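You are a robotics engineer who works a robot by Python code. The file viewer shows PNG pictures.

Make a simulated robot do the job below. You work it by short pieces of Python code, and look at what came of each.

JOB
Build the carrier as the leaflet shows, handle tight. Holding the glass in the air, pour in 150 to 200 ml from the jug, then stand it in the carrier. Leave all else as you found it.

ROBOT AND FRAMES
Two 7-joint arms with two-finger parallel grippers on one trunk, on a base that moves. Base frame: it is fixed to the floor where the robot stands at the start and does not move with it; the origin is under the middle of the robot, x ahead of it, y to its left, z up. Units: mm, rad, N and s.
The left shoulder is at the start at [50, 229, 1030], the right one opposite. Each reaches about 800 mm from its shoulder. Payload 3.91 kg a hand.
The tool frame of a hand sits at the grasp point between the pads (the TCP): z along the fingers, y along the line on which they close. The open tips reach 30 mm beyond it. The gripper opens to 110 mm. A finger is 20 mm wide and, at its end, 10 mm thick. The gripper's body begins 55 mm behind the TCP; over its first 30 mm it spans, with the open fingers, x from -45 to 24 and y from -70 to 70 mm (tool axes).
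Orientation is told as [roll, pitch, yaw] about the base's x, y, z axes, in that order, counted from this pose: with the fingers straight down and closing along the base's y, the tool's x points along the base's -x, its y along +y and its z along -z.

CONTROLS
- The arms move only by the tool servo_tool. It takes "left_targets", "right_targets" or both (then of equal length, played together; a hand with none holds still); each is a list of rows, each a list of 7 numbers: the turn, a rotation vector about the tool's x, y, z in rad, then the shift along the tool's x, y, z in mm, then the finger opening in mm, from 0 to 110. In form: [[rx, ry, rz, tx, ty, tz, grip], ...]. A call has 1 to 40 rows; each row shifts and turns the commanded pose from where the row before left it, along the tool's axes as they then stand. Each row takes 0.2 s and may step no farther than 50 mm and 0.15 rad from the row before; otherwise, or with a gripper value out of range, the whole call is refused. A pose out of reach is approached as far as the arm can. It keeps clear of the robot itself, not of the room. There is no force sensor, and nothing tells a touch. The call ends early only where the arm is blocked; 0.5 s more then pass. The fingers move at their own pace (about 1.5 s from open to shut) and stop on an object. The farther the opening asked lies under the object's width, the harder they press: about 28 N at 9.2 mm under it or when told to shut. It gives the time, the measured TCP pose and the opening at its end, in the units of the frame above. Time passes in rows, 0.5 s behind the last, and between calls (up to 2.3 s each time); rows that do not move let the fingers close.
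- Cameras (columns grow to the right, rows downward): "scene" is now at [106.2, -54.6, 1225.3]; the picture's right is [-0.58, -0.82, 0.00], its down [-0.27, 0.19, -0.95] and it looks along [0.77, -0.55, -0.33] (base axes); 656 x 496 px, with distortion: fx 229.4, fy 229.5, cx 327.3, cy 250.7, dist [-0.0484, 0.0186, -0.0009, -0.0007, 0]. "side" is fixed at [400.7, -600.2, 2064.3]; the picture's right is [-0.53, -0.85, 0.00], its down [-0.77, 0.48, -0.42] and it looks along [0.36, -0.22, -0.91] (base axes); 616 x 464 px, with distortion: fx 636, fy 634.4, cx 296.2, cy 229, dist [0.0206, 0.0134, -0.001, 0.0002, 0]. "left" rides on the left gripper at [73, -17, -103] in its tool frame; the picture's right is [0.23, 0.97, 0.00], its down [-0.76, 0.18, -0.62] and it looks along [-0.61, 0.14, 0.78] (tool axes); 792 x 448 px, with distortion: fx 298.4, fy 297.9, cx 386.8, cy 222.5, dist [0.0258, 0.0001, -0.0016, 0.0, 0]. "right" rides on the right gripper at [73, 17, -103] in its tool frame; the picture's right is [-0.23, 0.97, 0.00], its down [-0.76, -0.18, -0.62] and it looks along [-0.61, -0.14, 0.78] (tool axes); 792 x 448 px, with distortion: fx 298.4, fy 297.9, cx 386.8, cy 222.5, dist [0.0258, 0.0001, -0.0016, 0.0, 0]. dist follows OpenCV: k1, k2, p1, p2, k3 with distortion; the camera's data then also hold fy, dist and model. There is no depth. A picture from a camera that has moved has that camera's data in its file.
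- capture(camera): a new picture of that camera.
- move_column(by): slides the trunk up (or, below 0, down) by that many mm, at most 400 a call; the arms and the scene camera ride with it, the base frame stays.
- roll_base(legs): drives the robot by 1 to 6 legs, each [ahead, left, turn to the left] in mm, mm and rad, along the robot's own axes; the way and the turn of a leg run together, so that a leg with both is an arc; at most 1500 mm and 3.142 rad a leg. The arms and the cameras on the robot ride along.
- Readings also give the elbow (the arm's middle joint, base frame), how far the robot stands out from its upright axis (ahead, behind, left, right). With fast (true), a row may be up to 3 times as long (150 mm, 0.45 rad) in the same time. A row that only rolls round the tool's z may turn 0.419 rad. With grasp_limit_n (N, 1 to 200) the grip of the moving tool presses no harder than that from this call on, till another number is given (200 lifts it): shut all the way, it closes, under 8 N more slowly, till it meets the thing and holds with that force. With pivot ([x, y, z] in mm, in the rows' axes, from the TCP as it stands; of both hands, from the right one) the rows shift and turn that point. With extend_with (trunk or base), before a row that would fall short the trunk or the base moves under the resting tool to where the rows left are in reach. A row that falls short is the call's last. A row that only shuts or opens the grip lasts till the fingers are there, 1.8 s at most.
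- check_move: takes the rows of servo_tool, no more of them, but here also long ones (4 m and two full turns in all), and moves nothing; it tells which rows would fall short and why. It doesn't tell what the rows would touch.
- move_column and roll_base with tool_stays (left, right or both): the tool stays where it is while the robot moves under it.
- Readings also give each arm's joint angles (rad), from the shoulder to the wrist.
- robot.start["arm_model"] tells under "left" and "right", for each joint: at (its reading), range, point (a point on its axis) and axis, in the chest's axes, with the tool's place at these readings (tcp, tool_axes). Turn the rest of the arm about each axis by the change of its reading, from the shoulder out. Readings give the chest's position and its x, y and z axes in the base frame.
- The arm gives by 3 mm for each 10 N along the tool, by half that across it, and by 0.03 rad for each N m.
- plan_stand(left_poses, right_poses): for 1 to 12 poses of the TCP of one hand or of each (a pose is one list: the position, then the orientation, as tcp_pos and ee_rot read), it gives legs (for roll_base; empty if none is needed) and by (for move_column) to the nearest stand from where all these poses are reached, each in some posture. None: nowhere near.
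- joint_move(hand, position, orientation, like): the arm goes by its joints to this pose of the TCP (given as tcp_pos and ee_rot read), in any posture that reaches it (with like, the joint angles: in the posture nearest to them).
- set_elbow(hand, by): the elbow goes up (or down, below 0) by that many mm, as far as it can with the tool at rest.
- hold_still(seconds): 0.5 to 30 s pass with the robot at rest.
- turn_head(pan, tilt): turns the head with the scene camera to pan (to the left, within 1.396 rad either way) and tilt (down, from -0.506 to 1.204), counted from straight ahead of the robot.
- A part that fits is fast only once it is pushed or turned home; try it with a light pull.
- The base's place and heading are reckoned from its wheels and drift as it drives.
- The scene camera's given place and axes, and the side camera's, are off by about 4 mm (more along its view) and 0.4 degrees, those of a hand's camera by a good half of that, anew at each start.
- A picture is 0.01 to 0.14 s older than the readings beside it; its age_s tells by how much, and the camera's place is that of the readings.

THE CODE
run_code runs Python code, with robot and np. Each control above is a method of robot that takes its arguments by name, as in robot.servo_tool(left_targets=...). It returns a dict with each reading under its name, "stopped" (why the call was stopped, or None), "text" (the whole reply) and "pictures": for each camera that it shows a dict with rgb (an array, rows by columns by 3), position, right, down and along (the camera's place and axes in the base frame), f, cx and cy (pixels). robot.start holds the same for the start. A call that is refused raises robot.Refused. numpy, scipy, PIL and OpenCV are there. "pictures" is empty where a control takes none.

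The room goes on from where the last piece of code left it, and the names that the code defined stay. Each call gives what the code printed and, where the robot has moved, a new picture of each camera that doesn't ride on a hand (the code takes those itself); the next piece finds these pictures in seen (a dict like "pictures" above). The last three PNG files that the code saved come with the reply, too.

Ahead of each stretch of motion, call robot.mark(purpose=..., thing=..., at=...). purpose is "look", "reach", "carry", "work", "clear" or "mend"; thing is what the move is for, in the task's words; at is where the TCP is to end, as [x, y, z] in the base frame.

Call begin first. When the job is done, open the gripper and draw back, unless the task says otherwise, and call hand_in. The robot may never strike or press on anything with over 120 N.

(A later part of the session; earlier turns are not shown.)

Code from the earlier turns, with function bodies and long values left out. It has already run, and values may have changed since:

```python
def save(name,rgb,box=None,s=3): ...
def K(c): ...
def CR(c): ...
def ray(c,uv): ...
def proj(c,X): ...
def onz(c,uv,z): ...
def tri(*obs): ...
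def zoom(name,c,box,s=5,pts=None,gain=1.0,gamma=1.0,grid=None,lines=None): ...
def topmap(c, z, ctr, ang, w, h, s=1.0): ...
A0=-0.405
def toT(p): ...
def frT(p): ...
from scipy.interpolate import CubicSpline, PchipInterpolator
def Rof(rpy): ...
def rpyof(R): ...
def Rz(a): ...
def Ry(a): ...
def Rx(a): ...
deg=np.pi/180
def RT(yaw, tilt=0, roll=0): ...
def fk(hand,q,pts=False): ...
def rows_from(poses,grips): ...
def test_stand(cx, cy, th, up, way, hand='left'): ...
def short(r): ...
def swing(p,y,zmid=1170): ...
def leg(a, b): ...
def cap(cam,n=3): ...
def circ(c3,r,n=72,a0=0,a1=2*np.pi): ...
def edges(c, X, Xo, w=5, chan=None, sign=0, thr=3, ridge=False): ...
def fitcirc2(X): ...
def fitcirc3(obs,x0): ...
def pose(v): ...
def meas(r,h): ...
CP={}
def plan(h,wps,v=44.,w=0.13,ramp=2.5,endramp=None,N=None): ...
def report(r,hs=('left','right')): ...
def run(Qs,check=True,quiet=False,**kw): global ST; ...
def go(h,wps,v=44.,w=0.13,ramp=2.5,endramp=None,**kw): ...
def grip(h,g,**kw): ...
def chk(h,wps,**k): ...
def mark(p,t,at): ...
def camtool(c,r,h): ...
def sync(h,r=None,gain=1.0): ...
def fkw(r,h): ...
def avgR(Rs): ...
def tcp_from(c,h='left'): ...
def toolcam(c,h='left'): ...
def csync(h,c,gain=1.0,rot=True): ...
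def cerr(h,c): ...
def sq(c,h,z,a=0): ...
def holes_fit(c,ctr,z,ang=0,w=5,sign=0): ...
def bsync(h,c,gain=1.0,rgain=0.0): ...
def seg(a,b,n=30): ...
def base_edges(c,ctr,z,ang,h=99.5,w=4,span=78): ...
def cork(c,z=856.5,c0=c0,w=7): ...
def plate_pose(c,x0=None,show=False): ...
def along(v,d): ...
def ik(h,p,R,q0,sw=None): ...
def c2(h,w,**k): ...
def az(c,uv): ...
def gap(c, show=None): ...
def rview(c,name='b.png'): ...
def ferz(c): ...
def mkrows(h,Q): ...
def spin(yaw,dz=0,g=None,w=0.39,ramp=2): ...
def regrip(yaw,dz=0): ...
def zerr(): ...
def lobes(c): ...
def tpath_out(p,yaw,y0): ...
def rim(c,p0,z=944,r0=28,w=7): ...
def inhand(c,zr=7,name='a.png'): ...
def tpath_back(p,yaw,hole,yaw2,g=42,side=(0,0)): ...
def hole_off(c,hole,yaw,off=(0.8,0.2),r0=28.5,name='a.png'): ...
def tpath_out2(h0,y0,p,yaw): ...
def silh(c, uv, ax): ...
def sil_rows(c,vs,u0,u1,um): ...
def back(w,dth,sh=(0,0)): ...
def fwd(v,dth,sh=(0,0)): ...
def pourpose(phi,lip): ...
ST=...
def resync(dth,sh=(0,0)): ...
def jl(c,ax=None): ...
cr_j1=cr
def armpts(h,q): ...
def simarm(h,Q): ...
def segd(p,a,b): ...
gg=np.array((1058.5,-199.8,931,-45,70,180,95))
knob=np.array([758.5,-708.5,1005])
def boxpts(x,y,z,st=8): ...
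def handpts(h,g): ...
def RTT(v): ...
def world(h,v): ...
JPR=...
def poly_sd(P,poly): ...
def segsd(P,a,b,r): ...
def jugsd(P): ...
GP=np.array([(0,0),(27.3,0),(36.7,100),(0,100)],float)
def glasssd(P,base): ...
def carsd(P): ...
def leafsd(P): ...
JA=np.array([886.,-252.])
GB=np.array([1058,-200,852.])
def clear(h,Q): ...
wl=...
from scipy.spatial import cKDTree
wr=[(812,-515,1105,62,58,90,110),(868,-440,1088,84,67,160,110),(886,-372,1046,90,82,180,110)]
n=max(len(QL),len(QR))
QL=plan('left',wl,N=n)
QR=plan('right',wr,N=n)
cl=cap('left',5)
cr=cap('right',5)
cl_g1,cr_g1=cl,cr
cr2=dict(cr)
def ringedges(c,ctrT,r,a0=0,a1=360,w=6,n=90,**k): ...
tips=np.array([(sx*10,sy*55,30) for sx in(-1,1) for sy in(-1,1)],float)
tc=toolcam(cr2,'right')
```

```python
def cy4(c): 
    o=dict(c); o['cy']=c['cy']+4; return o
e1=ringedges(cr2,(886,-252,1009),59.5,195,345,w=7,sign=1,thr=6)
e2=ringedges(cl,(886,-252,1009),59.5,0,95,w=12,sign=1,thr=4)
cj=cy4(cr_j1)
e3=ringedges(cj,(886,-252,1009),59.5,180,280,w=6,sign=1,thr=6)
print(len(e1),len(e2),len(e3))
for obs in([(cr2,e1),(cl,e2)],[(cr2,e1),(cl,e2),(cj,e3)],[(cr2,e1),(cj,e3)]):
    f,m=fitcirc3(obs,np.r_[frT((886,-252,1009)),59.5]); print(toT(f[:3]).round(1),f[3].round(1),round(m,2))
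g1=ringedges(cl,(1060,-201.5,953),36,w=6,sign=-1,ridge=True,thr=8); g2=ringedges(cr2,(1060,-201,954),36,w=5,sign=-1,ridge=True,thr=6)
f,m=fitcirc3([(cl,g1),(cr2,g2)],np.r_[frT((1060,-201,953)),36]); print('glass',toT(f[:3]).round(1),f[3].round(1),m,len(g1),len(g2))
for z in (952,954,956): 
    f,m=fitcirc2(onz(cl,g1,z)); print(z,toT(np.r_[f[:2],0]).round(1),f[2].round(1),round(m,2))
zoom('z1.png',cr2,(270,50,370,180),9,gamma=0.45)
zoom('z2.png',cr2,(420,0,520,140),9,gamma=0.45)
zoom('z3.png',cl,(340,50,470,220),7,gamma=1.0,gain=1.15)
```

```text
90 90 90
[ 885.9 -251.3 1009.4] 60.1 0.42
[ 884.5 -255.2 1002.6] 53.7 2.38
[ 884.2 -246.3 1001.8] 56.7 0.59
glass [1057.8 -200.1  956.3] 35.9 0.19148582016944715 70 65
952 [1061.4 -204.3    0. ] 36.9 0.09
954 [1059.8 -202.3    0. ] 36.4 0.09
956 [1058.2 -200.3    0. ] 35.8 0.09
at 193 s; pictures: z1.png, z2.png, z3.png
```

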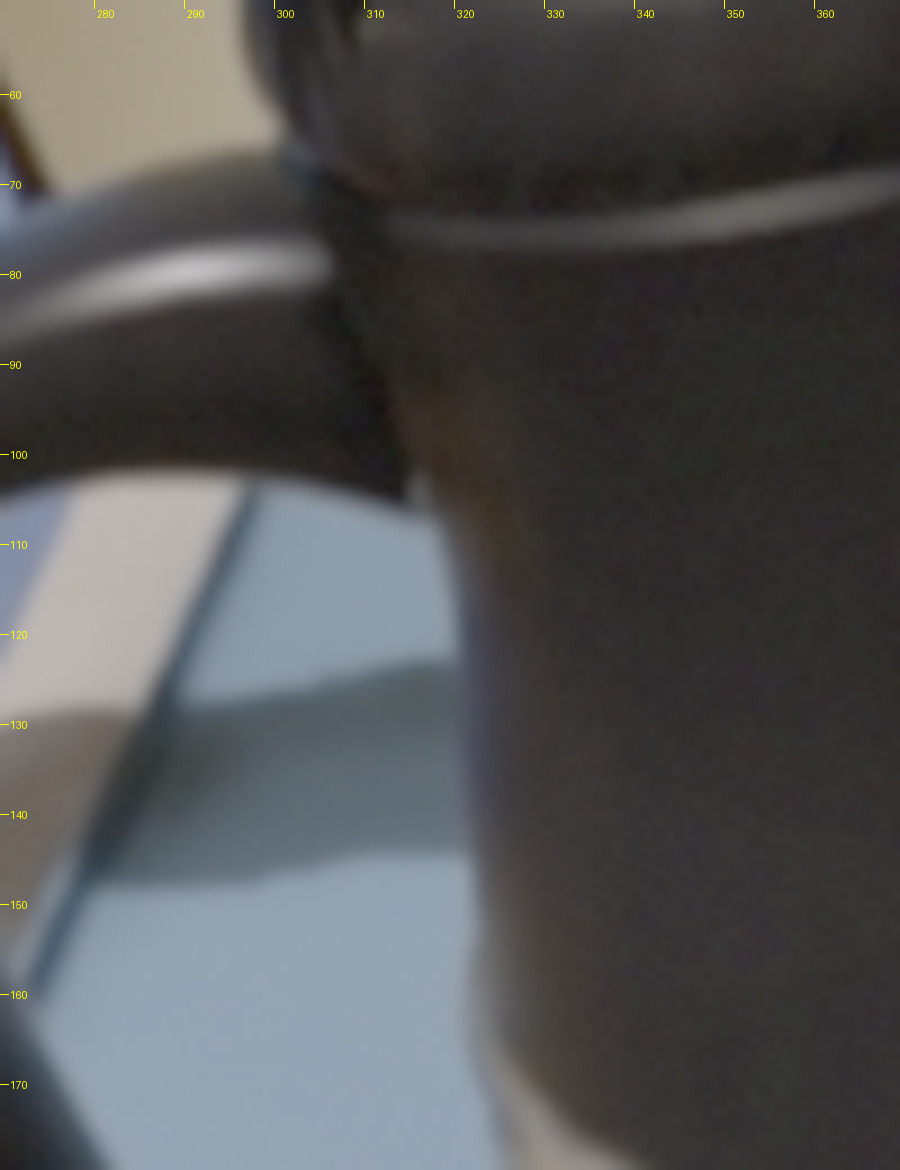

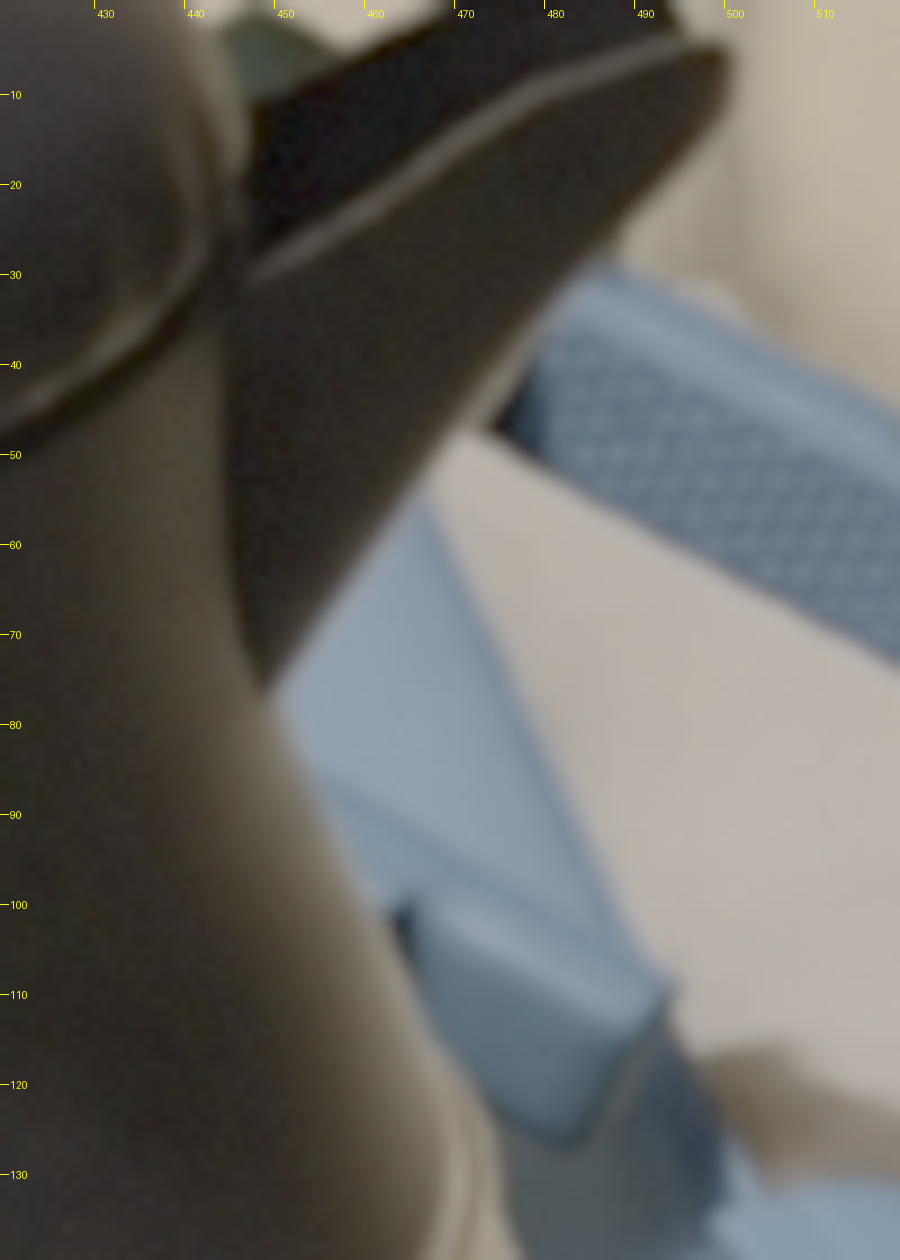

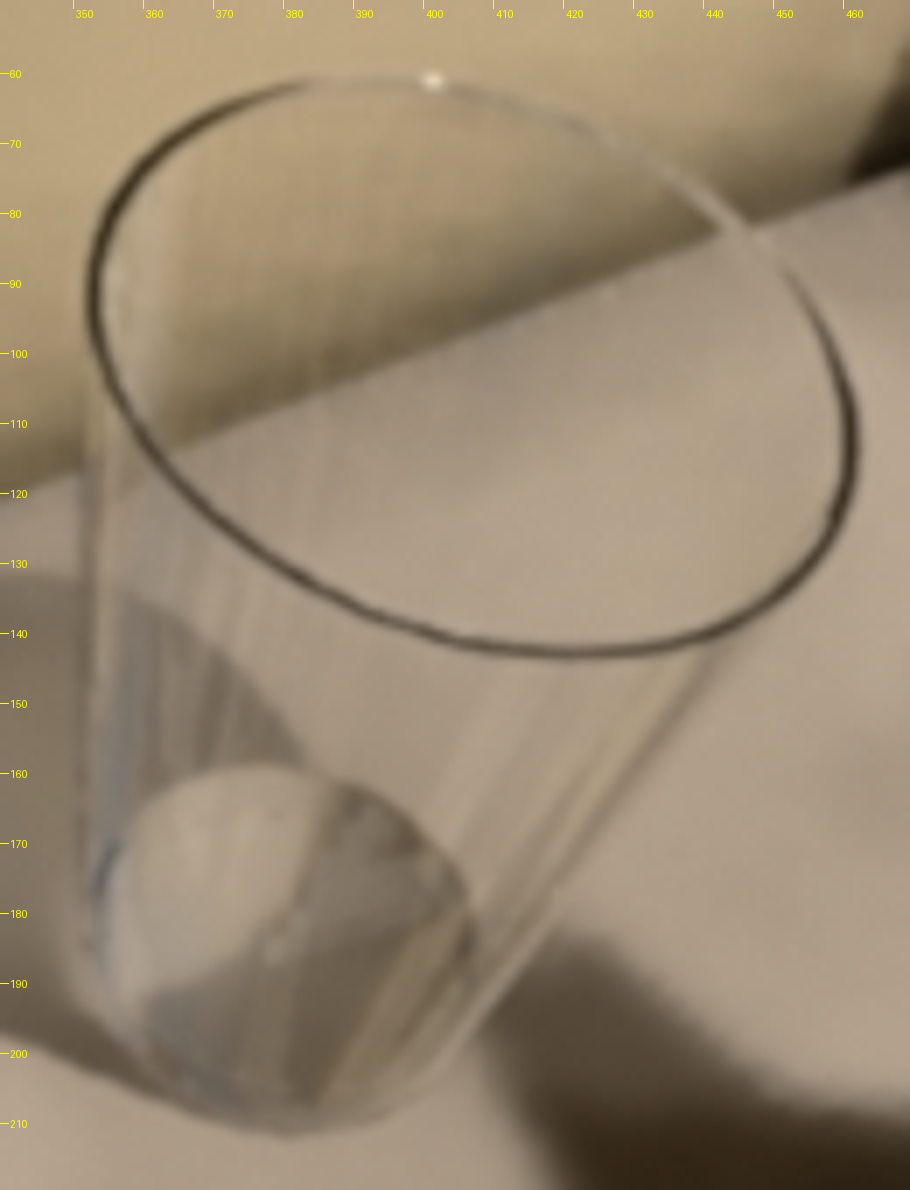

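```python
JA=np.array([885.9,-251.3])
def onY(c,uv,y):
    d=toT(ray(c,np.array(uv,float))); o=toT(c['position']); return (o+d*((y-o[1])/d[:,1])[:,None])
print('left sil',silh(cr2,[(318.5,108),(320.6,118),(321.5,130),(322,142),(322.4,151),(321.5,160)],JA))
print('right sil',silh(cr2,[(449.8,78),(455,88),(461,100),(465.5,110),(470.5,119),(474,127)],JA))
for y in(-251.3,-257,-262):
    print(y,'handle under',(onY(cr2,[(316,107),(305,103.8),(290,101.5),(277,102.3),(262,108)],y)-np.r_[JA,0]).round(1)[:,[0,2]].tolist())
    print(y,'spout under',(onY(cr2,[(449.8,77),(466,53.5),(483,30),(499.5,12),(501,5)],y)-np.r_[JA,0]).round(1)[:,[0,2]].tolist())
print('spout top',(onY(cr2,[(447,30),(478,10),(497,3.5)],-262)-np.r_[JA,0]).round(1)[:,[0,2]].tolist())
print('cj handle under',(onY(cj,[(607,153.5),(618,154),(630,152.5),(645,146)],-258)-np.r_[JA,0]).round(1)[:,[0,2]].tolist())
print('tri',tri((cr2,(316,107)),(cj,(603,153.5)))) 
print(toT(tri((cr2,(316,107)),(cj,(603,153.5)))[0]), toT(tri((cr2,(302,231.5)),(cj,(657.5,7)))[0]))
# glass
GA=np.array([1058,-200.2])
ib=np.array([(376,158.6),(385,160),(393,163.5),(400,169),(405,176),(407.2,184),(366,160.5),(360,165),(356,172)])
ob=np.array([(381,211.6),(370,210),(362,206),(356,199.5),(392,209.5),(401,204.5)])
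for z in(852,856,860,864,868):
    print(z,np.hypot(*(toT(onz(cl,ib,z))[:,:2]-GA).T).round(1),np.hypot(*(toT(onz(cl,ob,z))[:,:2]-GA).T).round(1))
print(silh(cl,[(350.7,95),(350.7,120),(351,150),(351,180),(444,141),(430,160),(418.5,178),(408,194)],GA))
```

```text
left sil [[  47.2 1050.3]
 [  48.4 1043.6]
 [  51.  1035.8]
 [  54.1 1027.7]
 [  56.5 1021.4]
 [  59.8 1015.4]]
right sil [[ -44.5 1046.1]
 [ -47.4 1039.3]
 [ -51.  1030.8]
 [ -53.8 1023.5]
 [ -57.  1016.7]
 [ -59.4 1010.5]]
-251.3 handle under [[-50.7, 1045.8], [-57.3, 1049.8], [-66.9, 1053.7], [-76.0, 1055.2], [-88.3, 1053.8]]
-251.3 spout under [[45.0, 1044.1], [56.0, 1056.0], [66.5, 1066.5], [75.8, 1073.4], [76.4, 1076.6]]
-257 handle under [[-48.9, 1048.1], [-55.4, 1052.0], [-64.7, 1055.8], [-73.6, 1057.2], [-85.5, 1055.9]]
-257 spout under [[44.1, 1046.4], [54.9, 1058.0], [65.1, 1068.3], [74.1, 1075.0], [74.8, 1078.1]]
-262 handle under [[-47.4, 1050.2], [-53.7, 1053.9], [-62.8, 1057.6], [-71.4, 1059.0], [-83.1, 1057.7]]
-262 spout under [[43.4, 1048.5], [54.0, 1059.8], [63.9, 1069.8], [72.7, 1076.3], [73.3, 1079.4]]
spout top [[43.5, 1074.7], [61.0, 1080.1], [71.1, 1080.6]]
cj handle under [[-52.5, 1046.6], [-62.7, 1050.8], [-73.6, 1052.9], [-87.1, 1050.5]]
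tri (array([ 668.4, -565.8, 1046.5]), [array([1.3, 1.9]), array([0.9, 1. ])])
[ 837.26385688 -256.66599688 1046.5       ] [ 769.98177041 -250.47561406  920.6       ]
852 [35.7 35.8 35.3 34.  32.2 29.7 34.1 31.3 27.5] [24.7 25.4 25.8 25.6 24.7 25.9]
856 [32.5 32.4 31.9 30.9 29.6 27.7 31.4 29.1 26.2] [27.  27.8 28.  27.4 26.3 26.6]
860 [29.2 29.  28.5 27.8 27.  26.  28.7 27.1 25.2] [29.2 30.1 30.3 29.3 28.  27.5]
864 [26.1 25.6 25.1 24.8 24.6 24.5 26.2 25.4 24.4] [31.5 32.5 32.5 31.2 29.9 28.6]
868 [23.  22.2 21.8 21.9 22.5 23.4 23.9 23.9 24.1] [33.8 34.9 34.8 33.3 31.9 29.9]
[[ 36.8 950.7]
 [ 34.7 929.7]
 [ 31.3 898.2]
 [ 27.1 857. ]
 [-32.5 939.7]
 [-30.1 916.9]
 [-28.6 892.1]
 [-26.9 865.4]]
at 193 s; pictures: none, as the robot has not moved
```

```python
JPR=np.array([(0,854),(66,854),(69,862),(76,895),(76,927),(71,965),(61,1007),(60,1009.4),(57.5,1016),(53.7,1024),(51.2,1031),(47.6,1040),(45.6,1046),(44.5,1062),(46,1080),(44,1088),(25,1096),(0,1097)],float)
CP['right']=(CP['right'][0]+frT(np.array([-1.5,-1.0,-1.0])),CP['right'][1])
jg=np.array((884.2,-265.5,1039,90,90,178,110))
w=[(884.2,-345,1041,90,87.5,178.5,110),along(jg,-46)]
mark('reach','jug',jg)
r=go('right',w,v=22,ramp=1.5)
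cr=cap('right',5); cr2=cy4(cr); cerr('right',cr); cr_g2=cr
e1=ringedges(cr2,(886,-251.3,1009.4),60,200,340,w=7,sign=1,thr=6)
f,m=fitcirc2(onz(cr2,e1,1009.4)); print(toT(np.r_[f[:2],0]).round(1),f[2],m,len(e1))
def fing(v,k): 
    R=RTT(v); return np.array([[(sx*10,k*55,z) for sx,z in((-1,-30),(-1,30),(1,30),(1,-30))]][0],float)@R.T+v[:3]
zoom('z1.png',cr2,(180,0,620,260),2.9,gamma=0.5,lines=[proj(cr2,frT(fing(jg,k))) for k in(-1,1)]+[proj(cr2,circ(frT((JA[0],JA[1],z)),rr)) for rr,z in((60,1009.4),(52,1029))])
```

```text
right T [ 884.3 -309.6 1039.1] err [0.1 1.9 0.1] rot err [-0.15  0.01  0.33] grip 110.0 q [0.764, -0.089, -0.492, 0.904, -1.326, 1.14, -1.541] elbow [ 611. -620. 1041.]
t 194.7 stopped None chest [138.2, -527.4, 1250.6]
cam-tcp [ 884.6  -310.99 1039.19] err [0.4  0.51 0.19] rot [-0.19 -0.08  0.33]
[ 884.7 -256.4    0. ] 56.02922366062755 0.24325217071149297 90
at 195 s; pictures: scene, side, z1.png
```

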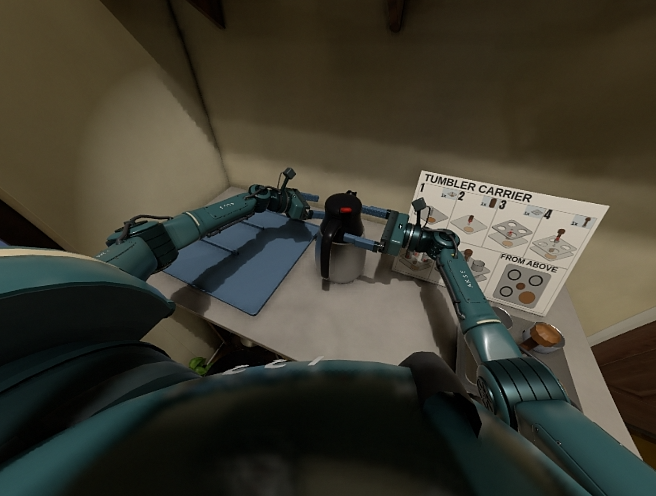

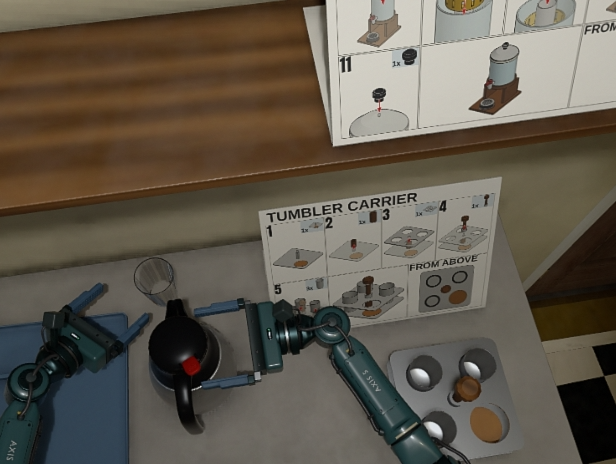

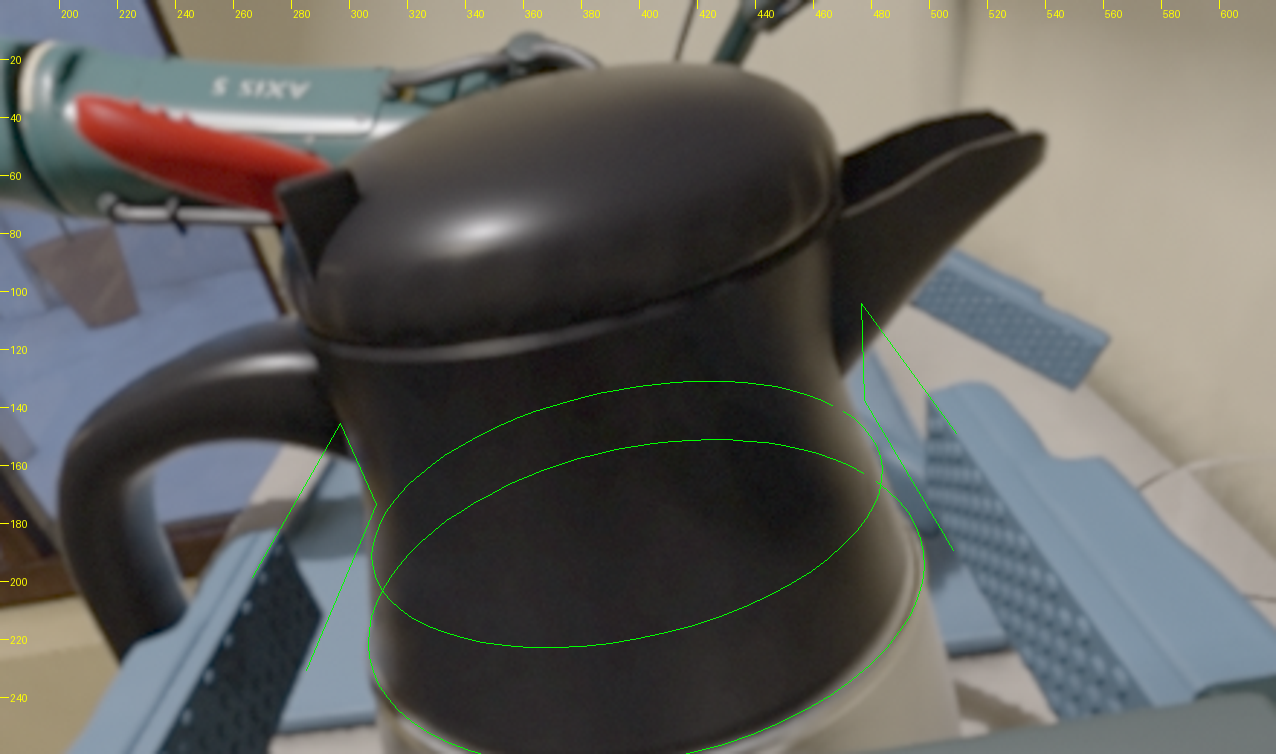

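```python
d0=cap('side',4); cl0=cap('left',4)
jg=np.array((884.0,-266.5,1038.5,90,90,178,110))
r=go('right',[jg],v=9,ramp=1.2)
cr=cap('right',5); cr2=cy4(cr); cerr('right',cr); cr_g3=cr
cl=cap('left',4); d1=cap('side',4)
for c in (cl0,cl):
    e2=ringedges(c,(886,-252,1009),59.5,0,95,w=12,sign=1,thr=4); X=toT(onz(c,e2,1009.4))[:,:2]; print(np.median(np.hypot(*(X-JA).T)).round(2))
zoom('z1.png',cr2,(130,0,680,300),2.3,gamma=0.5)
zoom('z2.png',d1,(100,260,300,450),5,gamma=0.6)
```

```text
right T [ 884.4 -265.3 1038. ] err [ 0.4  1.2 -0.5] rot err [-0.19  0.01  0.21] grip 110.0 q [0.817, -0.188, -0.51, 0.771, -1.33, 1.089, -1.599] elbow [ 618. -590. 1056.]
t 196.5 stopped None chest [138.3, -527.4, 1250.6]
cam-tcp [ 884.32 -266.59 1038.49] err [ 0.32 -0.09 -0.01] rot [-0.21  0.08  0.25]
60.2
60.23
at 197 s; pictures: scene, side, z1.png, z2.png
```

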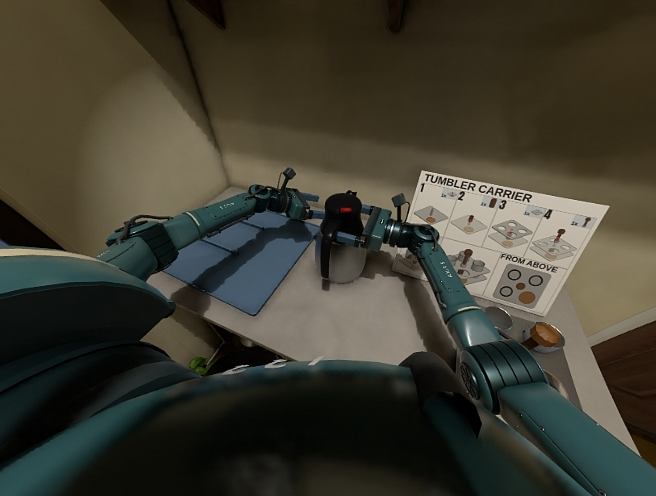

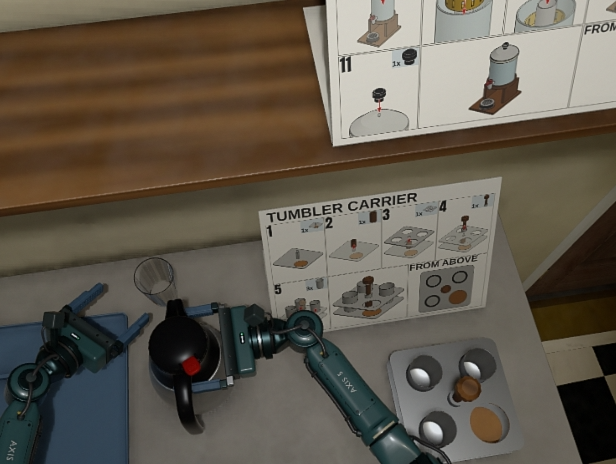

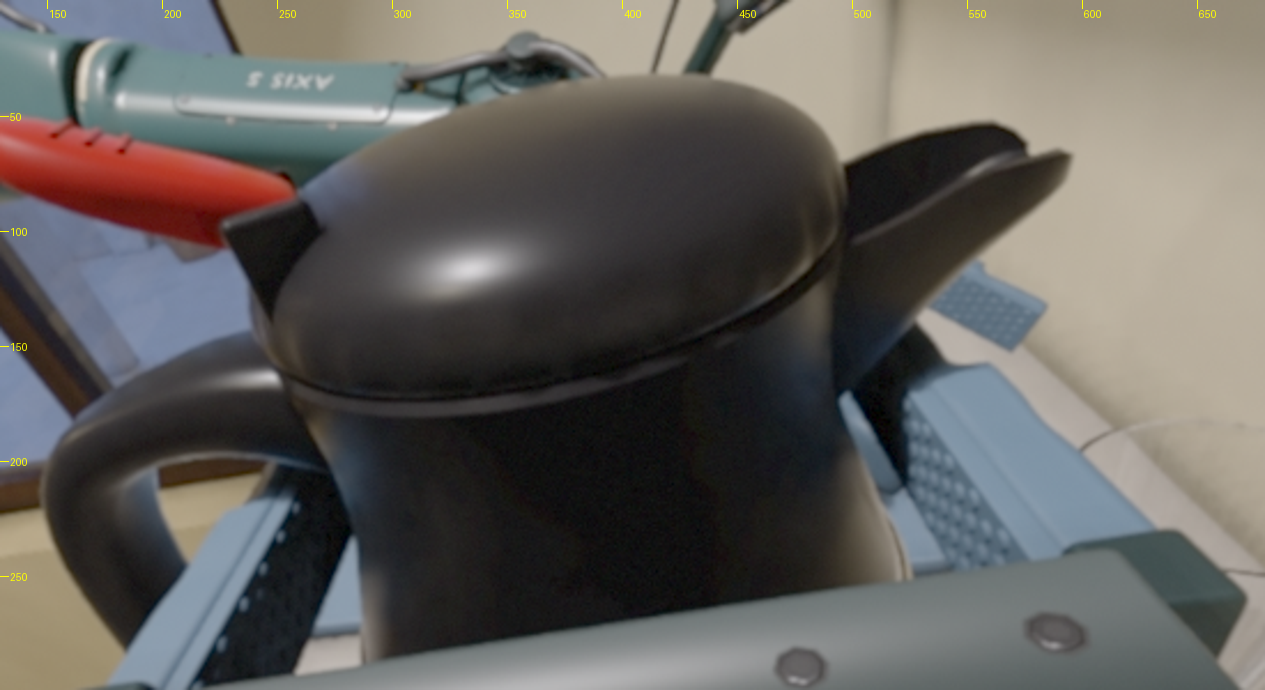

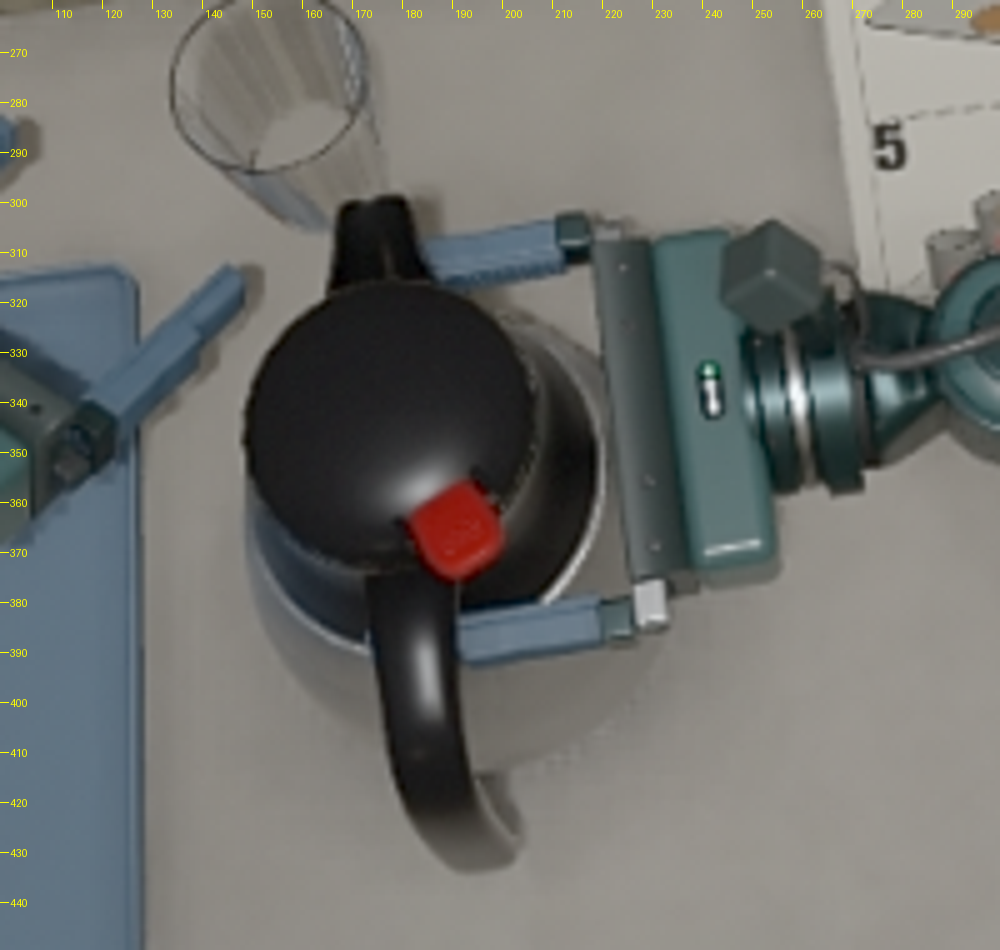

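```python
mark('reach','jug',jg)
r=grip('right',85)
cr=cap('right',4); cr_g4=cr; cerr('right',cr)
print(r['right_grip_width'] if r else ST['right_grip_width'])
if 95<ST['right_grip_width']<109:
    up=jg.copy(); up[2]+=28; up[6]=85
    mark('carry','jug',up)
    r=go('right',[up],v=8,ramp=2)
    cr=cap('right',4); cr_g5=cr; cerr('right',cr)
    cl=cap('left',3)
    zoom('z1.png',cr_g4,(130,0,680,300),2.3,gamma=0.5)
    zoom('z2.png',cr,(130,0,680,300),2.3,gamma=0.5)
    zoom('z3.png',cl,(0,0,792,448),1.6,gamma=0.7)
```

```text
right T [ 884.2 -264.8 1038.2] err [ 0.2  1.7 -0.3] rot err [-0.2  -0.04  0.27] grip 104.4 q [0.817, -0.188, -0.51, 0.771, -1.332, 1.089, -1.599] elbow [ 618. -590. 1056.]
t 197.1 stopped None chest [138.3, -527.3, 1250.6]
cam-tcp [ 884.21 -266.11 1038.57] err [0.21 0.39 0.07] rot [-0.22  0.07  0.26]
104.4
right T [ 885.2 -266.  1064. ] err [ 1.2  0.5 -2.5] rot err [-0.58  0.09  0.15] grip 102.7 q [0.826, -0.162, -0.534, 0.874, -1.353, 1.066, -1.487] elbow [ 619. -599. 1057.]
t 199.4 stopped None chest [139.7, -526.4, 1250.5]
cam-tcp [ 882.73 -267.28 1064.76] err [-1.27 -0.78 -1.74] rot [-0.61 -0.04  0.29]
at 199 s; pictures: scene, side, z1.png, z2.png, z3.png
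```

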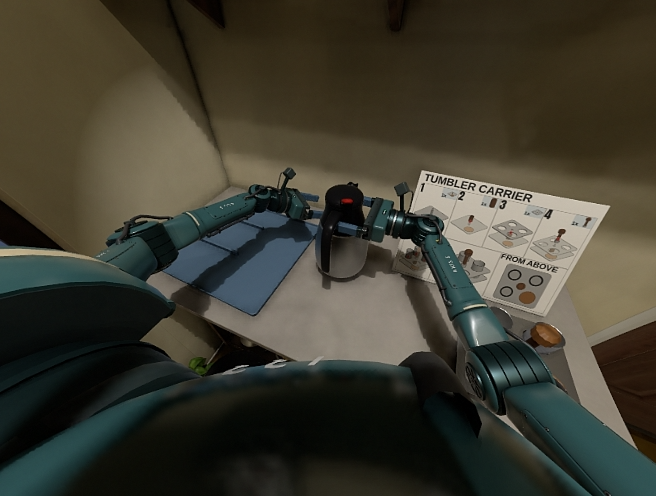

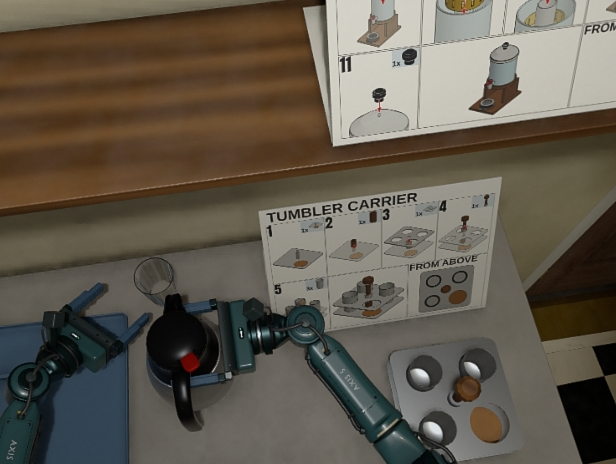

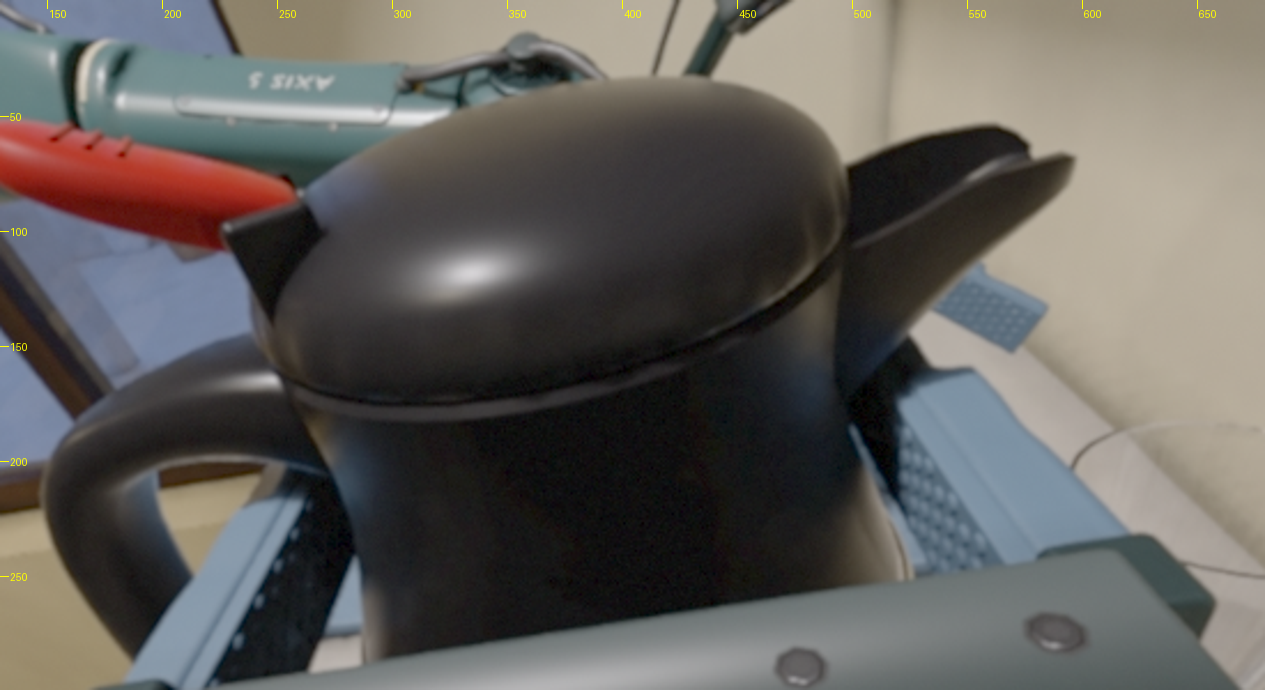

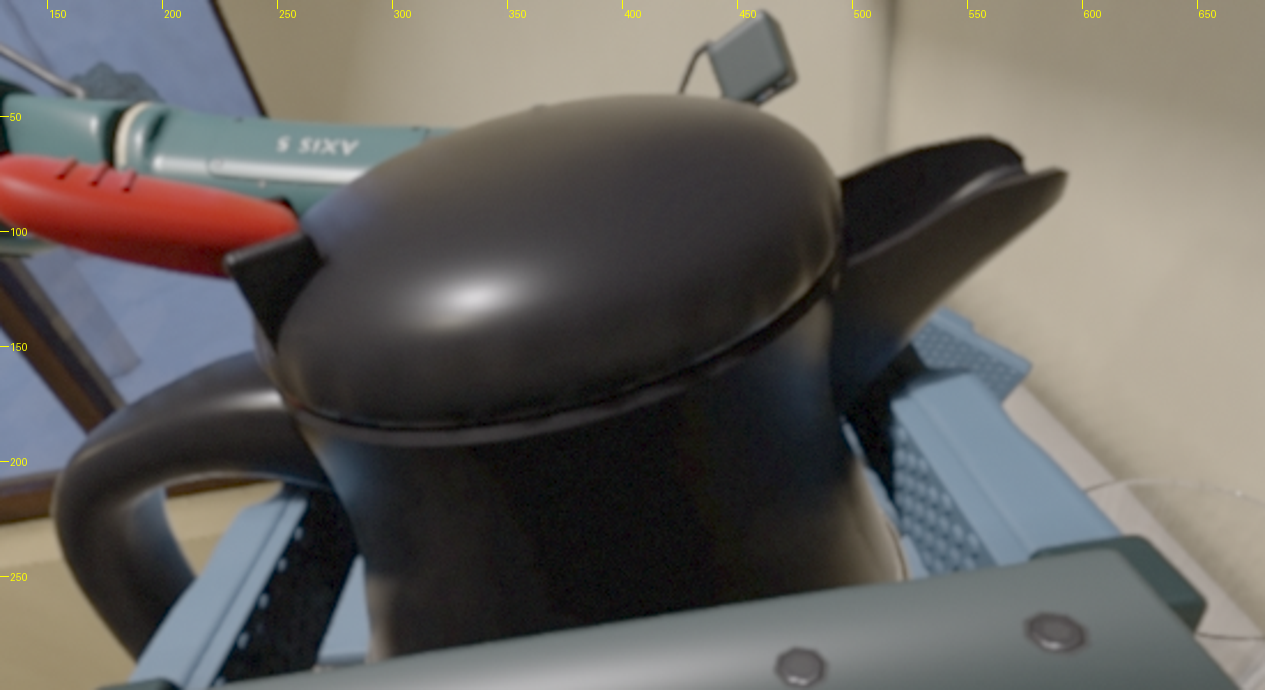

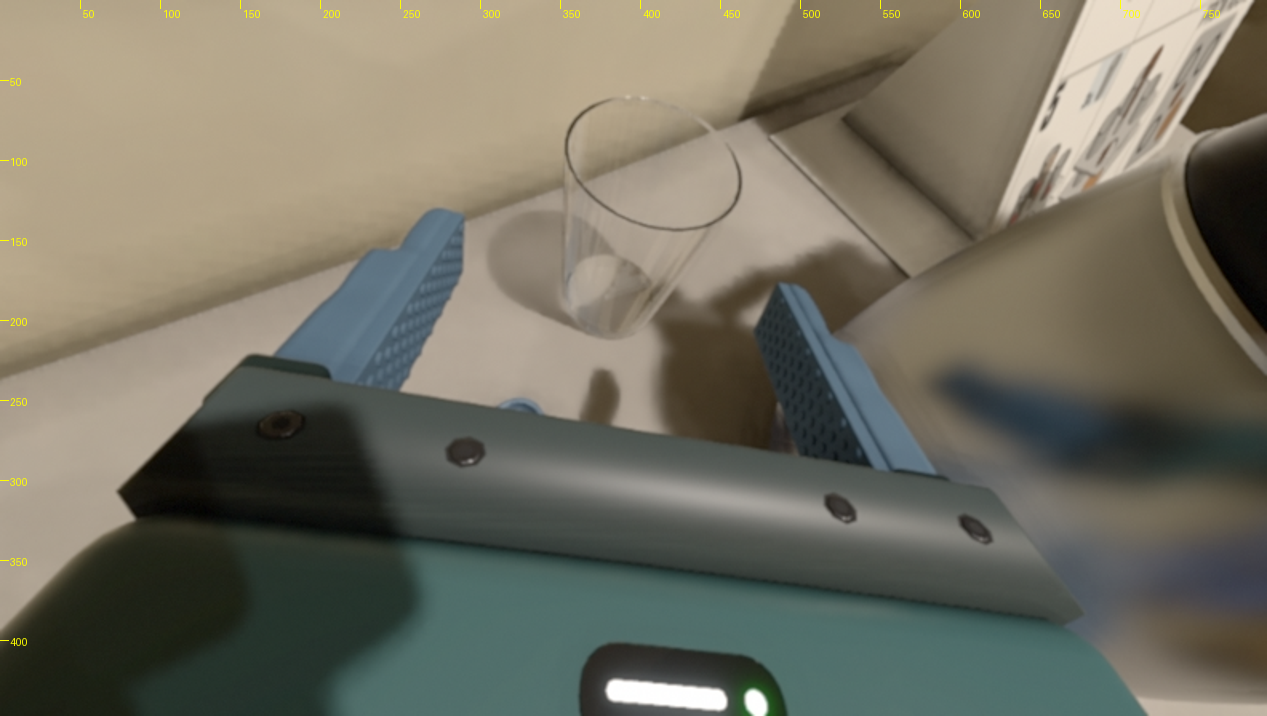

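```python
c3=cy4(cr_g3); c5=cy4(cr_g5)
print('lip',(onY(c3,[(576,67)],-251.3)-np.r_[JA,0]).round(1),(onY(c3,[(595,67)],-260)-np.r_[JA,0]).round(1),(onY(c3,[(565,53)],-242)-np.r_[JA,0]).round(1))
print('tri',toT(tri((c3,(594.5,67.5)),(cy4(cr_g2),(540,46.5)),(cy4(cr_g1),(500.5,5)))[0]))
R0=RTT(jg); p0=jg[:3].copy()
JOFF=np.array([885.0,-250.5,-3.5])   # jug axis and slide at the grasp pose
def tojug(P,v): return ((P-np.array(v[:3]))@RTT(v))@R0.T+p0-JOFF
def fromjug(P,v): return ((np.array(P,float)+JOFF-p0)@R0)@RTT(v).T+np.array(v[:3])
LIP=np.array([75.,0,1075.])
def pp(phi,lip,yaw=90):
    v=np.array([0,0,0,yaw,90,178+phi,85.]); v[:3]=np.array(lip)-fromjug(LIP,v); return v
def glasspts(v):
    R=RTT(v)@RTT(gg).T; a=np.linspace(0,2*np.pi,48,endpoint=False)
    P=np.vstack([np.c_[r*np.cos(a),r*np.sin(a),0*a+z] for z,r in zip(np.linspace(-78,24,14),np.linspace(27,37,14))])
    return P@R.T+np.array(v[:3])
def clr2(vl,vr,held=True):
    PL=world('left',vl); G=glasspts(vl if held else gg); PR=world('right',vr); t=cKDTree(PR)
    return [round(x) for x in (jugsd(tojug(G,vr)).min(),jugsd(tojug(PL,vr)).min(),t.query(G)[0].min(),t.query(PL)[0].min())]
gg=np.array((1058,-200.2,932,-42,70,180,95))
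for yaw in(-85,-95):
  gp=np.array((905,-250,1036,yaw,70,180,69))
  for phi,dx,dz in[(0,-50,55),(10,-32,55),(20,-20,55),(25,-15,52),(30,-14,46),(40,-14,36),(50,-14,27),(60,-14,21),(70,-14,18),(80,-14,18),(90,-14,20)]:
    v=pp(phi,(905+dx,-250,1060+dz)); print(yaw,phi,v[:3].round(),clr2(gp,v),round(fromjug([(66,0,854),(76,0,900)],v)[:,2].min()))
print(c2('left',[along(gg,-40),gg]))
```

```text
lip [[  73.1    0.  1076.6]] [[  74.6   -8.7 1078. ]] [[  73.1    9.3 1079.4]]
tri [ 958.7755396  -263.21816934 1079.3       ]
-85 0 [ 779. -266. 1082.] [21, 7, 33, 23] 894
-85 10 [ 792. -266. 1096.] [21, 3, 26, 23] 899
-85 20 [ 802. -266. 1110.] [20, -2, 26, 26] 910
-85 25 [ 807. -266. 1114.] [19, -4, 25, 26] 916
-85 30 [ 809. -266. 1115.] [22, -2, 23, 25] 919
-85 40 [ 812. -266. 1120.] [28, 1, 23, 25] 932
-85 50 [ 817. -266. 1124.] [26, 3, 23, 24] 952
-85 60 [ 824. -266. 1130.] [22, 6, 24, 25] 978
-85 70 [ 834. -266. 1138.] [20, 10, 26, 26] 1011
-85 80 [ 845. -266. 1147.] [21, 7, 31, 29] 1047
-85 90 [ 858. -266. 1156.] [22, 4, 37, 36] 1079
-95 0 [ 779. -266. 1082.] [21, 7, 33, 32] 894
-95 10 [ 792. -266. 1096.] [21, 5, 26, 29] 899
-95 20 [ 802. -266. 1110.] [20, 6, 26, 33] 910
-95 25 [ 807. -266. 1114.] [19, 7, 25, 33] 916
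-95 30 [ 809. -266. 1115.] [22, 11, 23, 30] 919
-95 40 [ 812. -266. 1120.] [28, 15, 23, 29] 932
-95 50 [ 817. -266. 1124.] [26, 16, 23, 29] 952
-95 60 [ 824. -266. 1130.] [22, 18, 24, 31] 978
-95 70 [ 834. -266. 1138.] [20, 21, 26, 35] 1011
-95 80 [ 845. -266. 1147.] [21, 14, 31, 38] 1047
-95 90 [ 858. -266. 1156.] [22, 6, 37, 42] 1079
every row is in reach
at 199 s; pictures: scene, side
```

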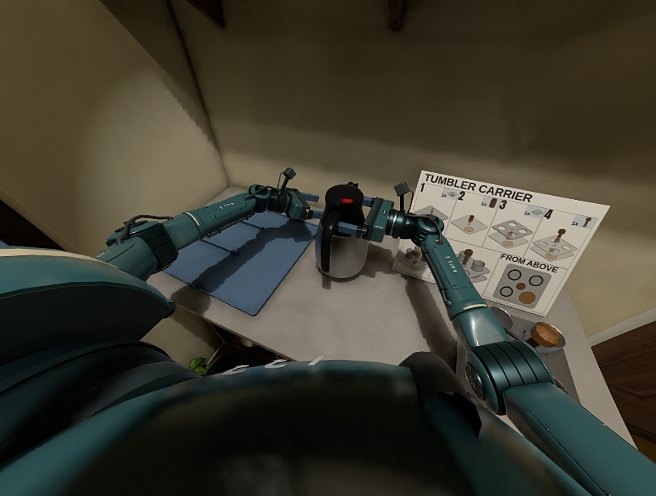

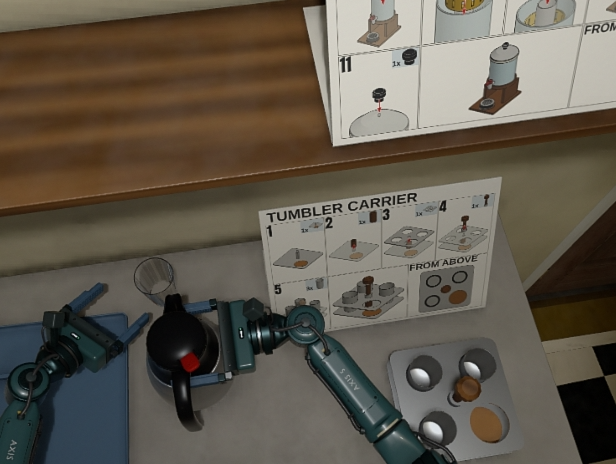

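```python
LIP=np.array([73.5,0,1076.5])
GX,GY,GZ=890.,-250.,1060.
gp=np.array((GX,GY,GZ-24,-102,70,180,69))
PATH=np.array([(0,-60,52),(10,-38,55),(20,-22,54),(25,-16,51),(30,-14,46),(40,-13,36),(50,-13,27),(60,-13,21),(70,-13,18),(80,-13,18),(90,-14,20)],float)
fP=PchipInterpolator(PATH[:,0],PATH[:,1:])
def pv(phi,off=(0,0,0)): 
    dx,dz=fP(np.clip(phi,0,90)); return pp(phi,np.array((GX+dx,GY,GZ+dz))+off)
for phi in(0,10,20,30,40,50,60,70,80,90): print(phi,clr2(gp,pv(phi)),end='; ')
wr=[pv(0)]
QR=plan('right',wr,v=20,ramp=3); QL=plan('left',[along(gg,-42)+np.array([0,0,3,0,0,0,0]),gg],v=14,N=len(QR)+2); QR=np.vstack([QR]+[QR[-1:]]*(len(QL)-len(QR)))
print(len(QR),np.min([clr2(a,b,False) for a,b in zip(QL,QR)],0), clear('right',QR))
Qs=np.vstack([QR]+[pv(p) for p in range(5,91,5)])
for v,(q,e,P) in list(zip(Qs,simarm('right',Qs)))[::4]:
    F=P[3]+np.linspace(0,1,20)[:,None]*(P[5]-P[3])
    print(v.round(),q.round(2),round(e,3),P[3].round(),round(carsd(F).min()))
print(robot.check_move(right_targets=mkrows('right',Qs))['text'])
print(c2('left',[gg,(1050,-190,985,-46,70,180,95),(985,-200,1030,-80,70,180,95),gp]))
```

```text
0 [30, 18, 40, 37]; 10 [26, 10, 29, 33]; 20 [21, 7, 24, 33]; 30 [21, 10, 21, 31]; 40 [26, 17, 20, 29]; 50 [25, 24, 21, 29]; 60 [21, 27, 22, 32]; 70 [19, 27, 24, 36]; 80 [19, 20, 29, 42]; 90 [20, 9, 35, 45]; 12 [ 70  24 138  83] {'jug': (-35, 3), 'glass': (141, 0), 'carrier': (146, 2), 'leaflet': (65, 0)}
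[ 881. -266. 1067.   90.   90.  178.   85.] [ 0.81 -0.16 -0.53  0.91 -1.35  1.06 -1.48] 0.0 [ 617. -600. 1052.] 130
[ 820. -266. 1072.   90.   90.  178.   85.] [ 0.63 -0.07 -0.62  1.29 -1.45  0.96 -1.27] 0.0 [ 579. -626. 1010.] 111
[ 759. -266. 1077.   90.   90.  178.   85.] [ 0.49  0.   -0.69  1.58 -1.57  0.88 -1.11] 0.0 [ 546. -647.  985.] 117
[ 765. -266. 1086.   90.   90.  183.   85.] [ 0.52 -0.   -0.69  1.57 -1.57  0.89 -1.  ] 0.0 [ 552. -646.  989.] 116
[ 792. -266. 1111.   90.   90.  203.   85.] [ 0.62 -0.03 -0.66  1.49 -1.54  0.91 -0.63] 0.0 [ 577. -638. 1007.] 115
[ 800. -266. 1120.   90.   90.  223.   85.] [ 0.65 -0.03 -0.65  1.47 -1.53  0.92 -0.28] 0.0 [ 585. -637. 1013.] 115
[ 814. -266. 1132.   90.   90.  243.   85.] [ 0.7  -0.04 -0.64  1.42 -1.51  0.93  0.07] 0.0 [ 597. -634. 1024.] 117
[ 836. -266. 1150.   90.   90.  263.   85.] [ 0.78 -0.06 -0.63  1.33 -1.47  0.95  0.41] 0.0 [ 614. -628. 1042.] 123
every row is in reach
every row is in reach
at 199 s; pictures: scene, side
```

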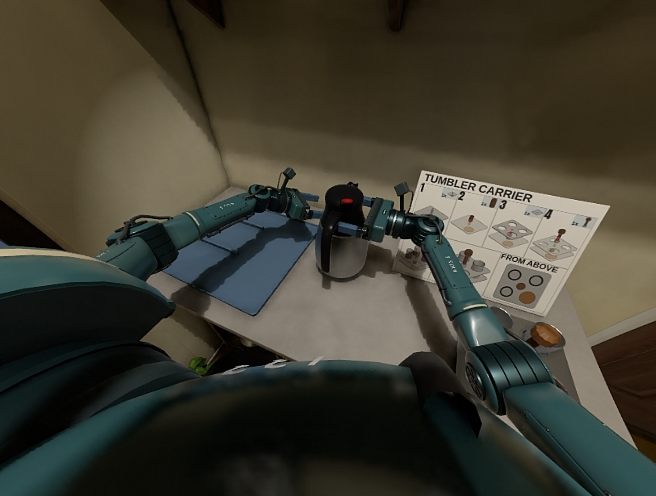

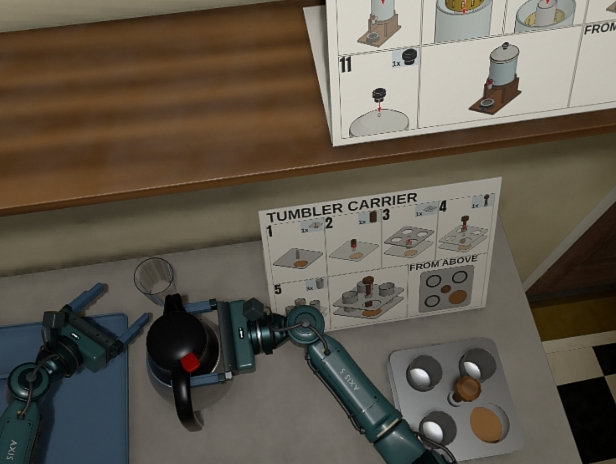

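```python
mark('reach','glass',gg)
r=run({'left':QL,'right':QR})
cl=cap('left',5); cerr('left',cl); cl_g2=cl
g1=ringedges(cl,(1058,-200.2,956),36,w=9,sign=-1,ridge=True,thr=8)
for z in (954,956,958): 
    f,m=fitcirc2(onz(cl,g1,z)); print(z,toT(np.r_[f[:2],0]).round(1),f[2].round(1),round(m,2))
cr=cap('right',3); cr_g6=cr
zoom('z1.png',cl,(180,0,680,320),2.5,gamma=0.8,pts=g1[::3])
zoom('z2.png',cr,(130,0,680,300),2.3,gamma=0.5)
```

```text
left T [1058.  -202.5  930.8] err [-0.  -2.3 -1.2] rot err [-0.15  0.27 -0.09] grip 95.1 q [1.023, 0.326, -0.881, 0.335, -0.785, 0.752, -1.689] elbow [ 648. -118. 1107.]
right T [ 756.8 -266.6 1076.3] err [ 1.3 -0.6 -1.2] rot err [-0.27 -0.09  0.16] grip 102.8 q [0.489, 0.0, -0.689, 1.583, -1.581, 0.888, -1.105] elbow [ 544. -650.  985.]
t 202.7 stopped None chest [139.5, -526.2, 1250.2]
cam-tcp [1057.59 -201.66  930.14] err [-0.41 -1.46 -1.86] rot [-0.14  0.31 -0.21]
954 [1058.1 -201.9    0. ] 36.1 0.07
956 [1057.1 -200.4    0. ] 35.2 0.07
958 [1056.1 -198.8    0. ] 34.3 0.07
at 203 s; pictures: scene, side, z1.png, z2.png
```

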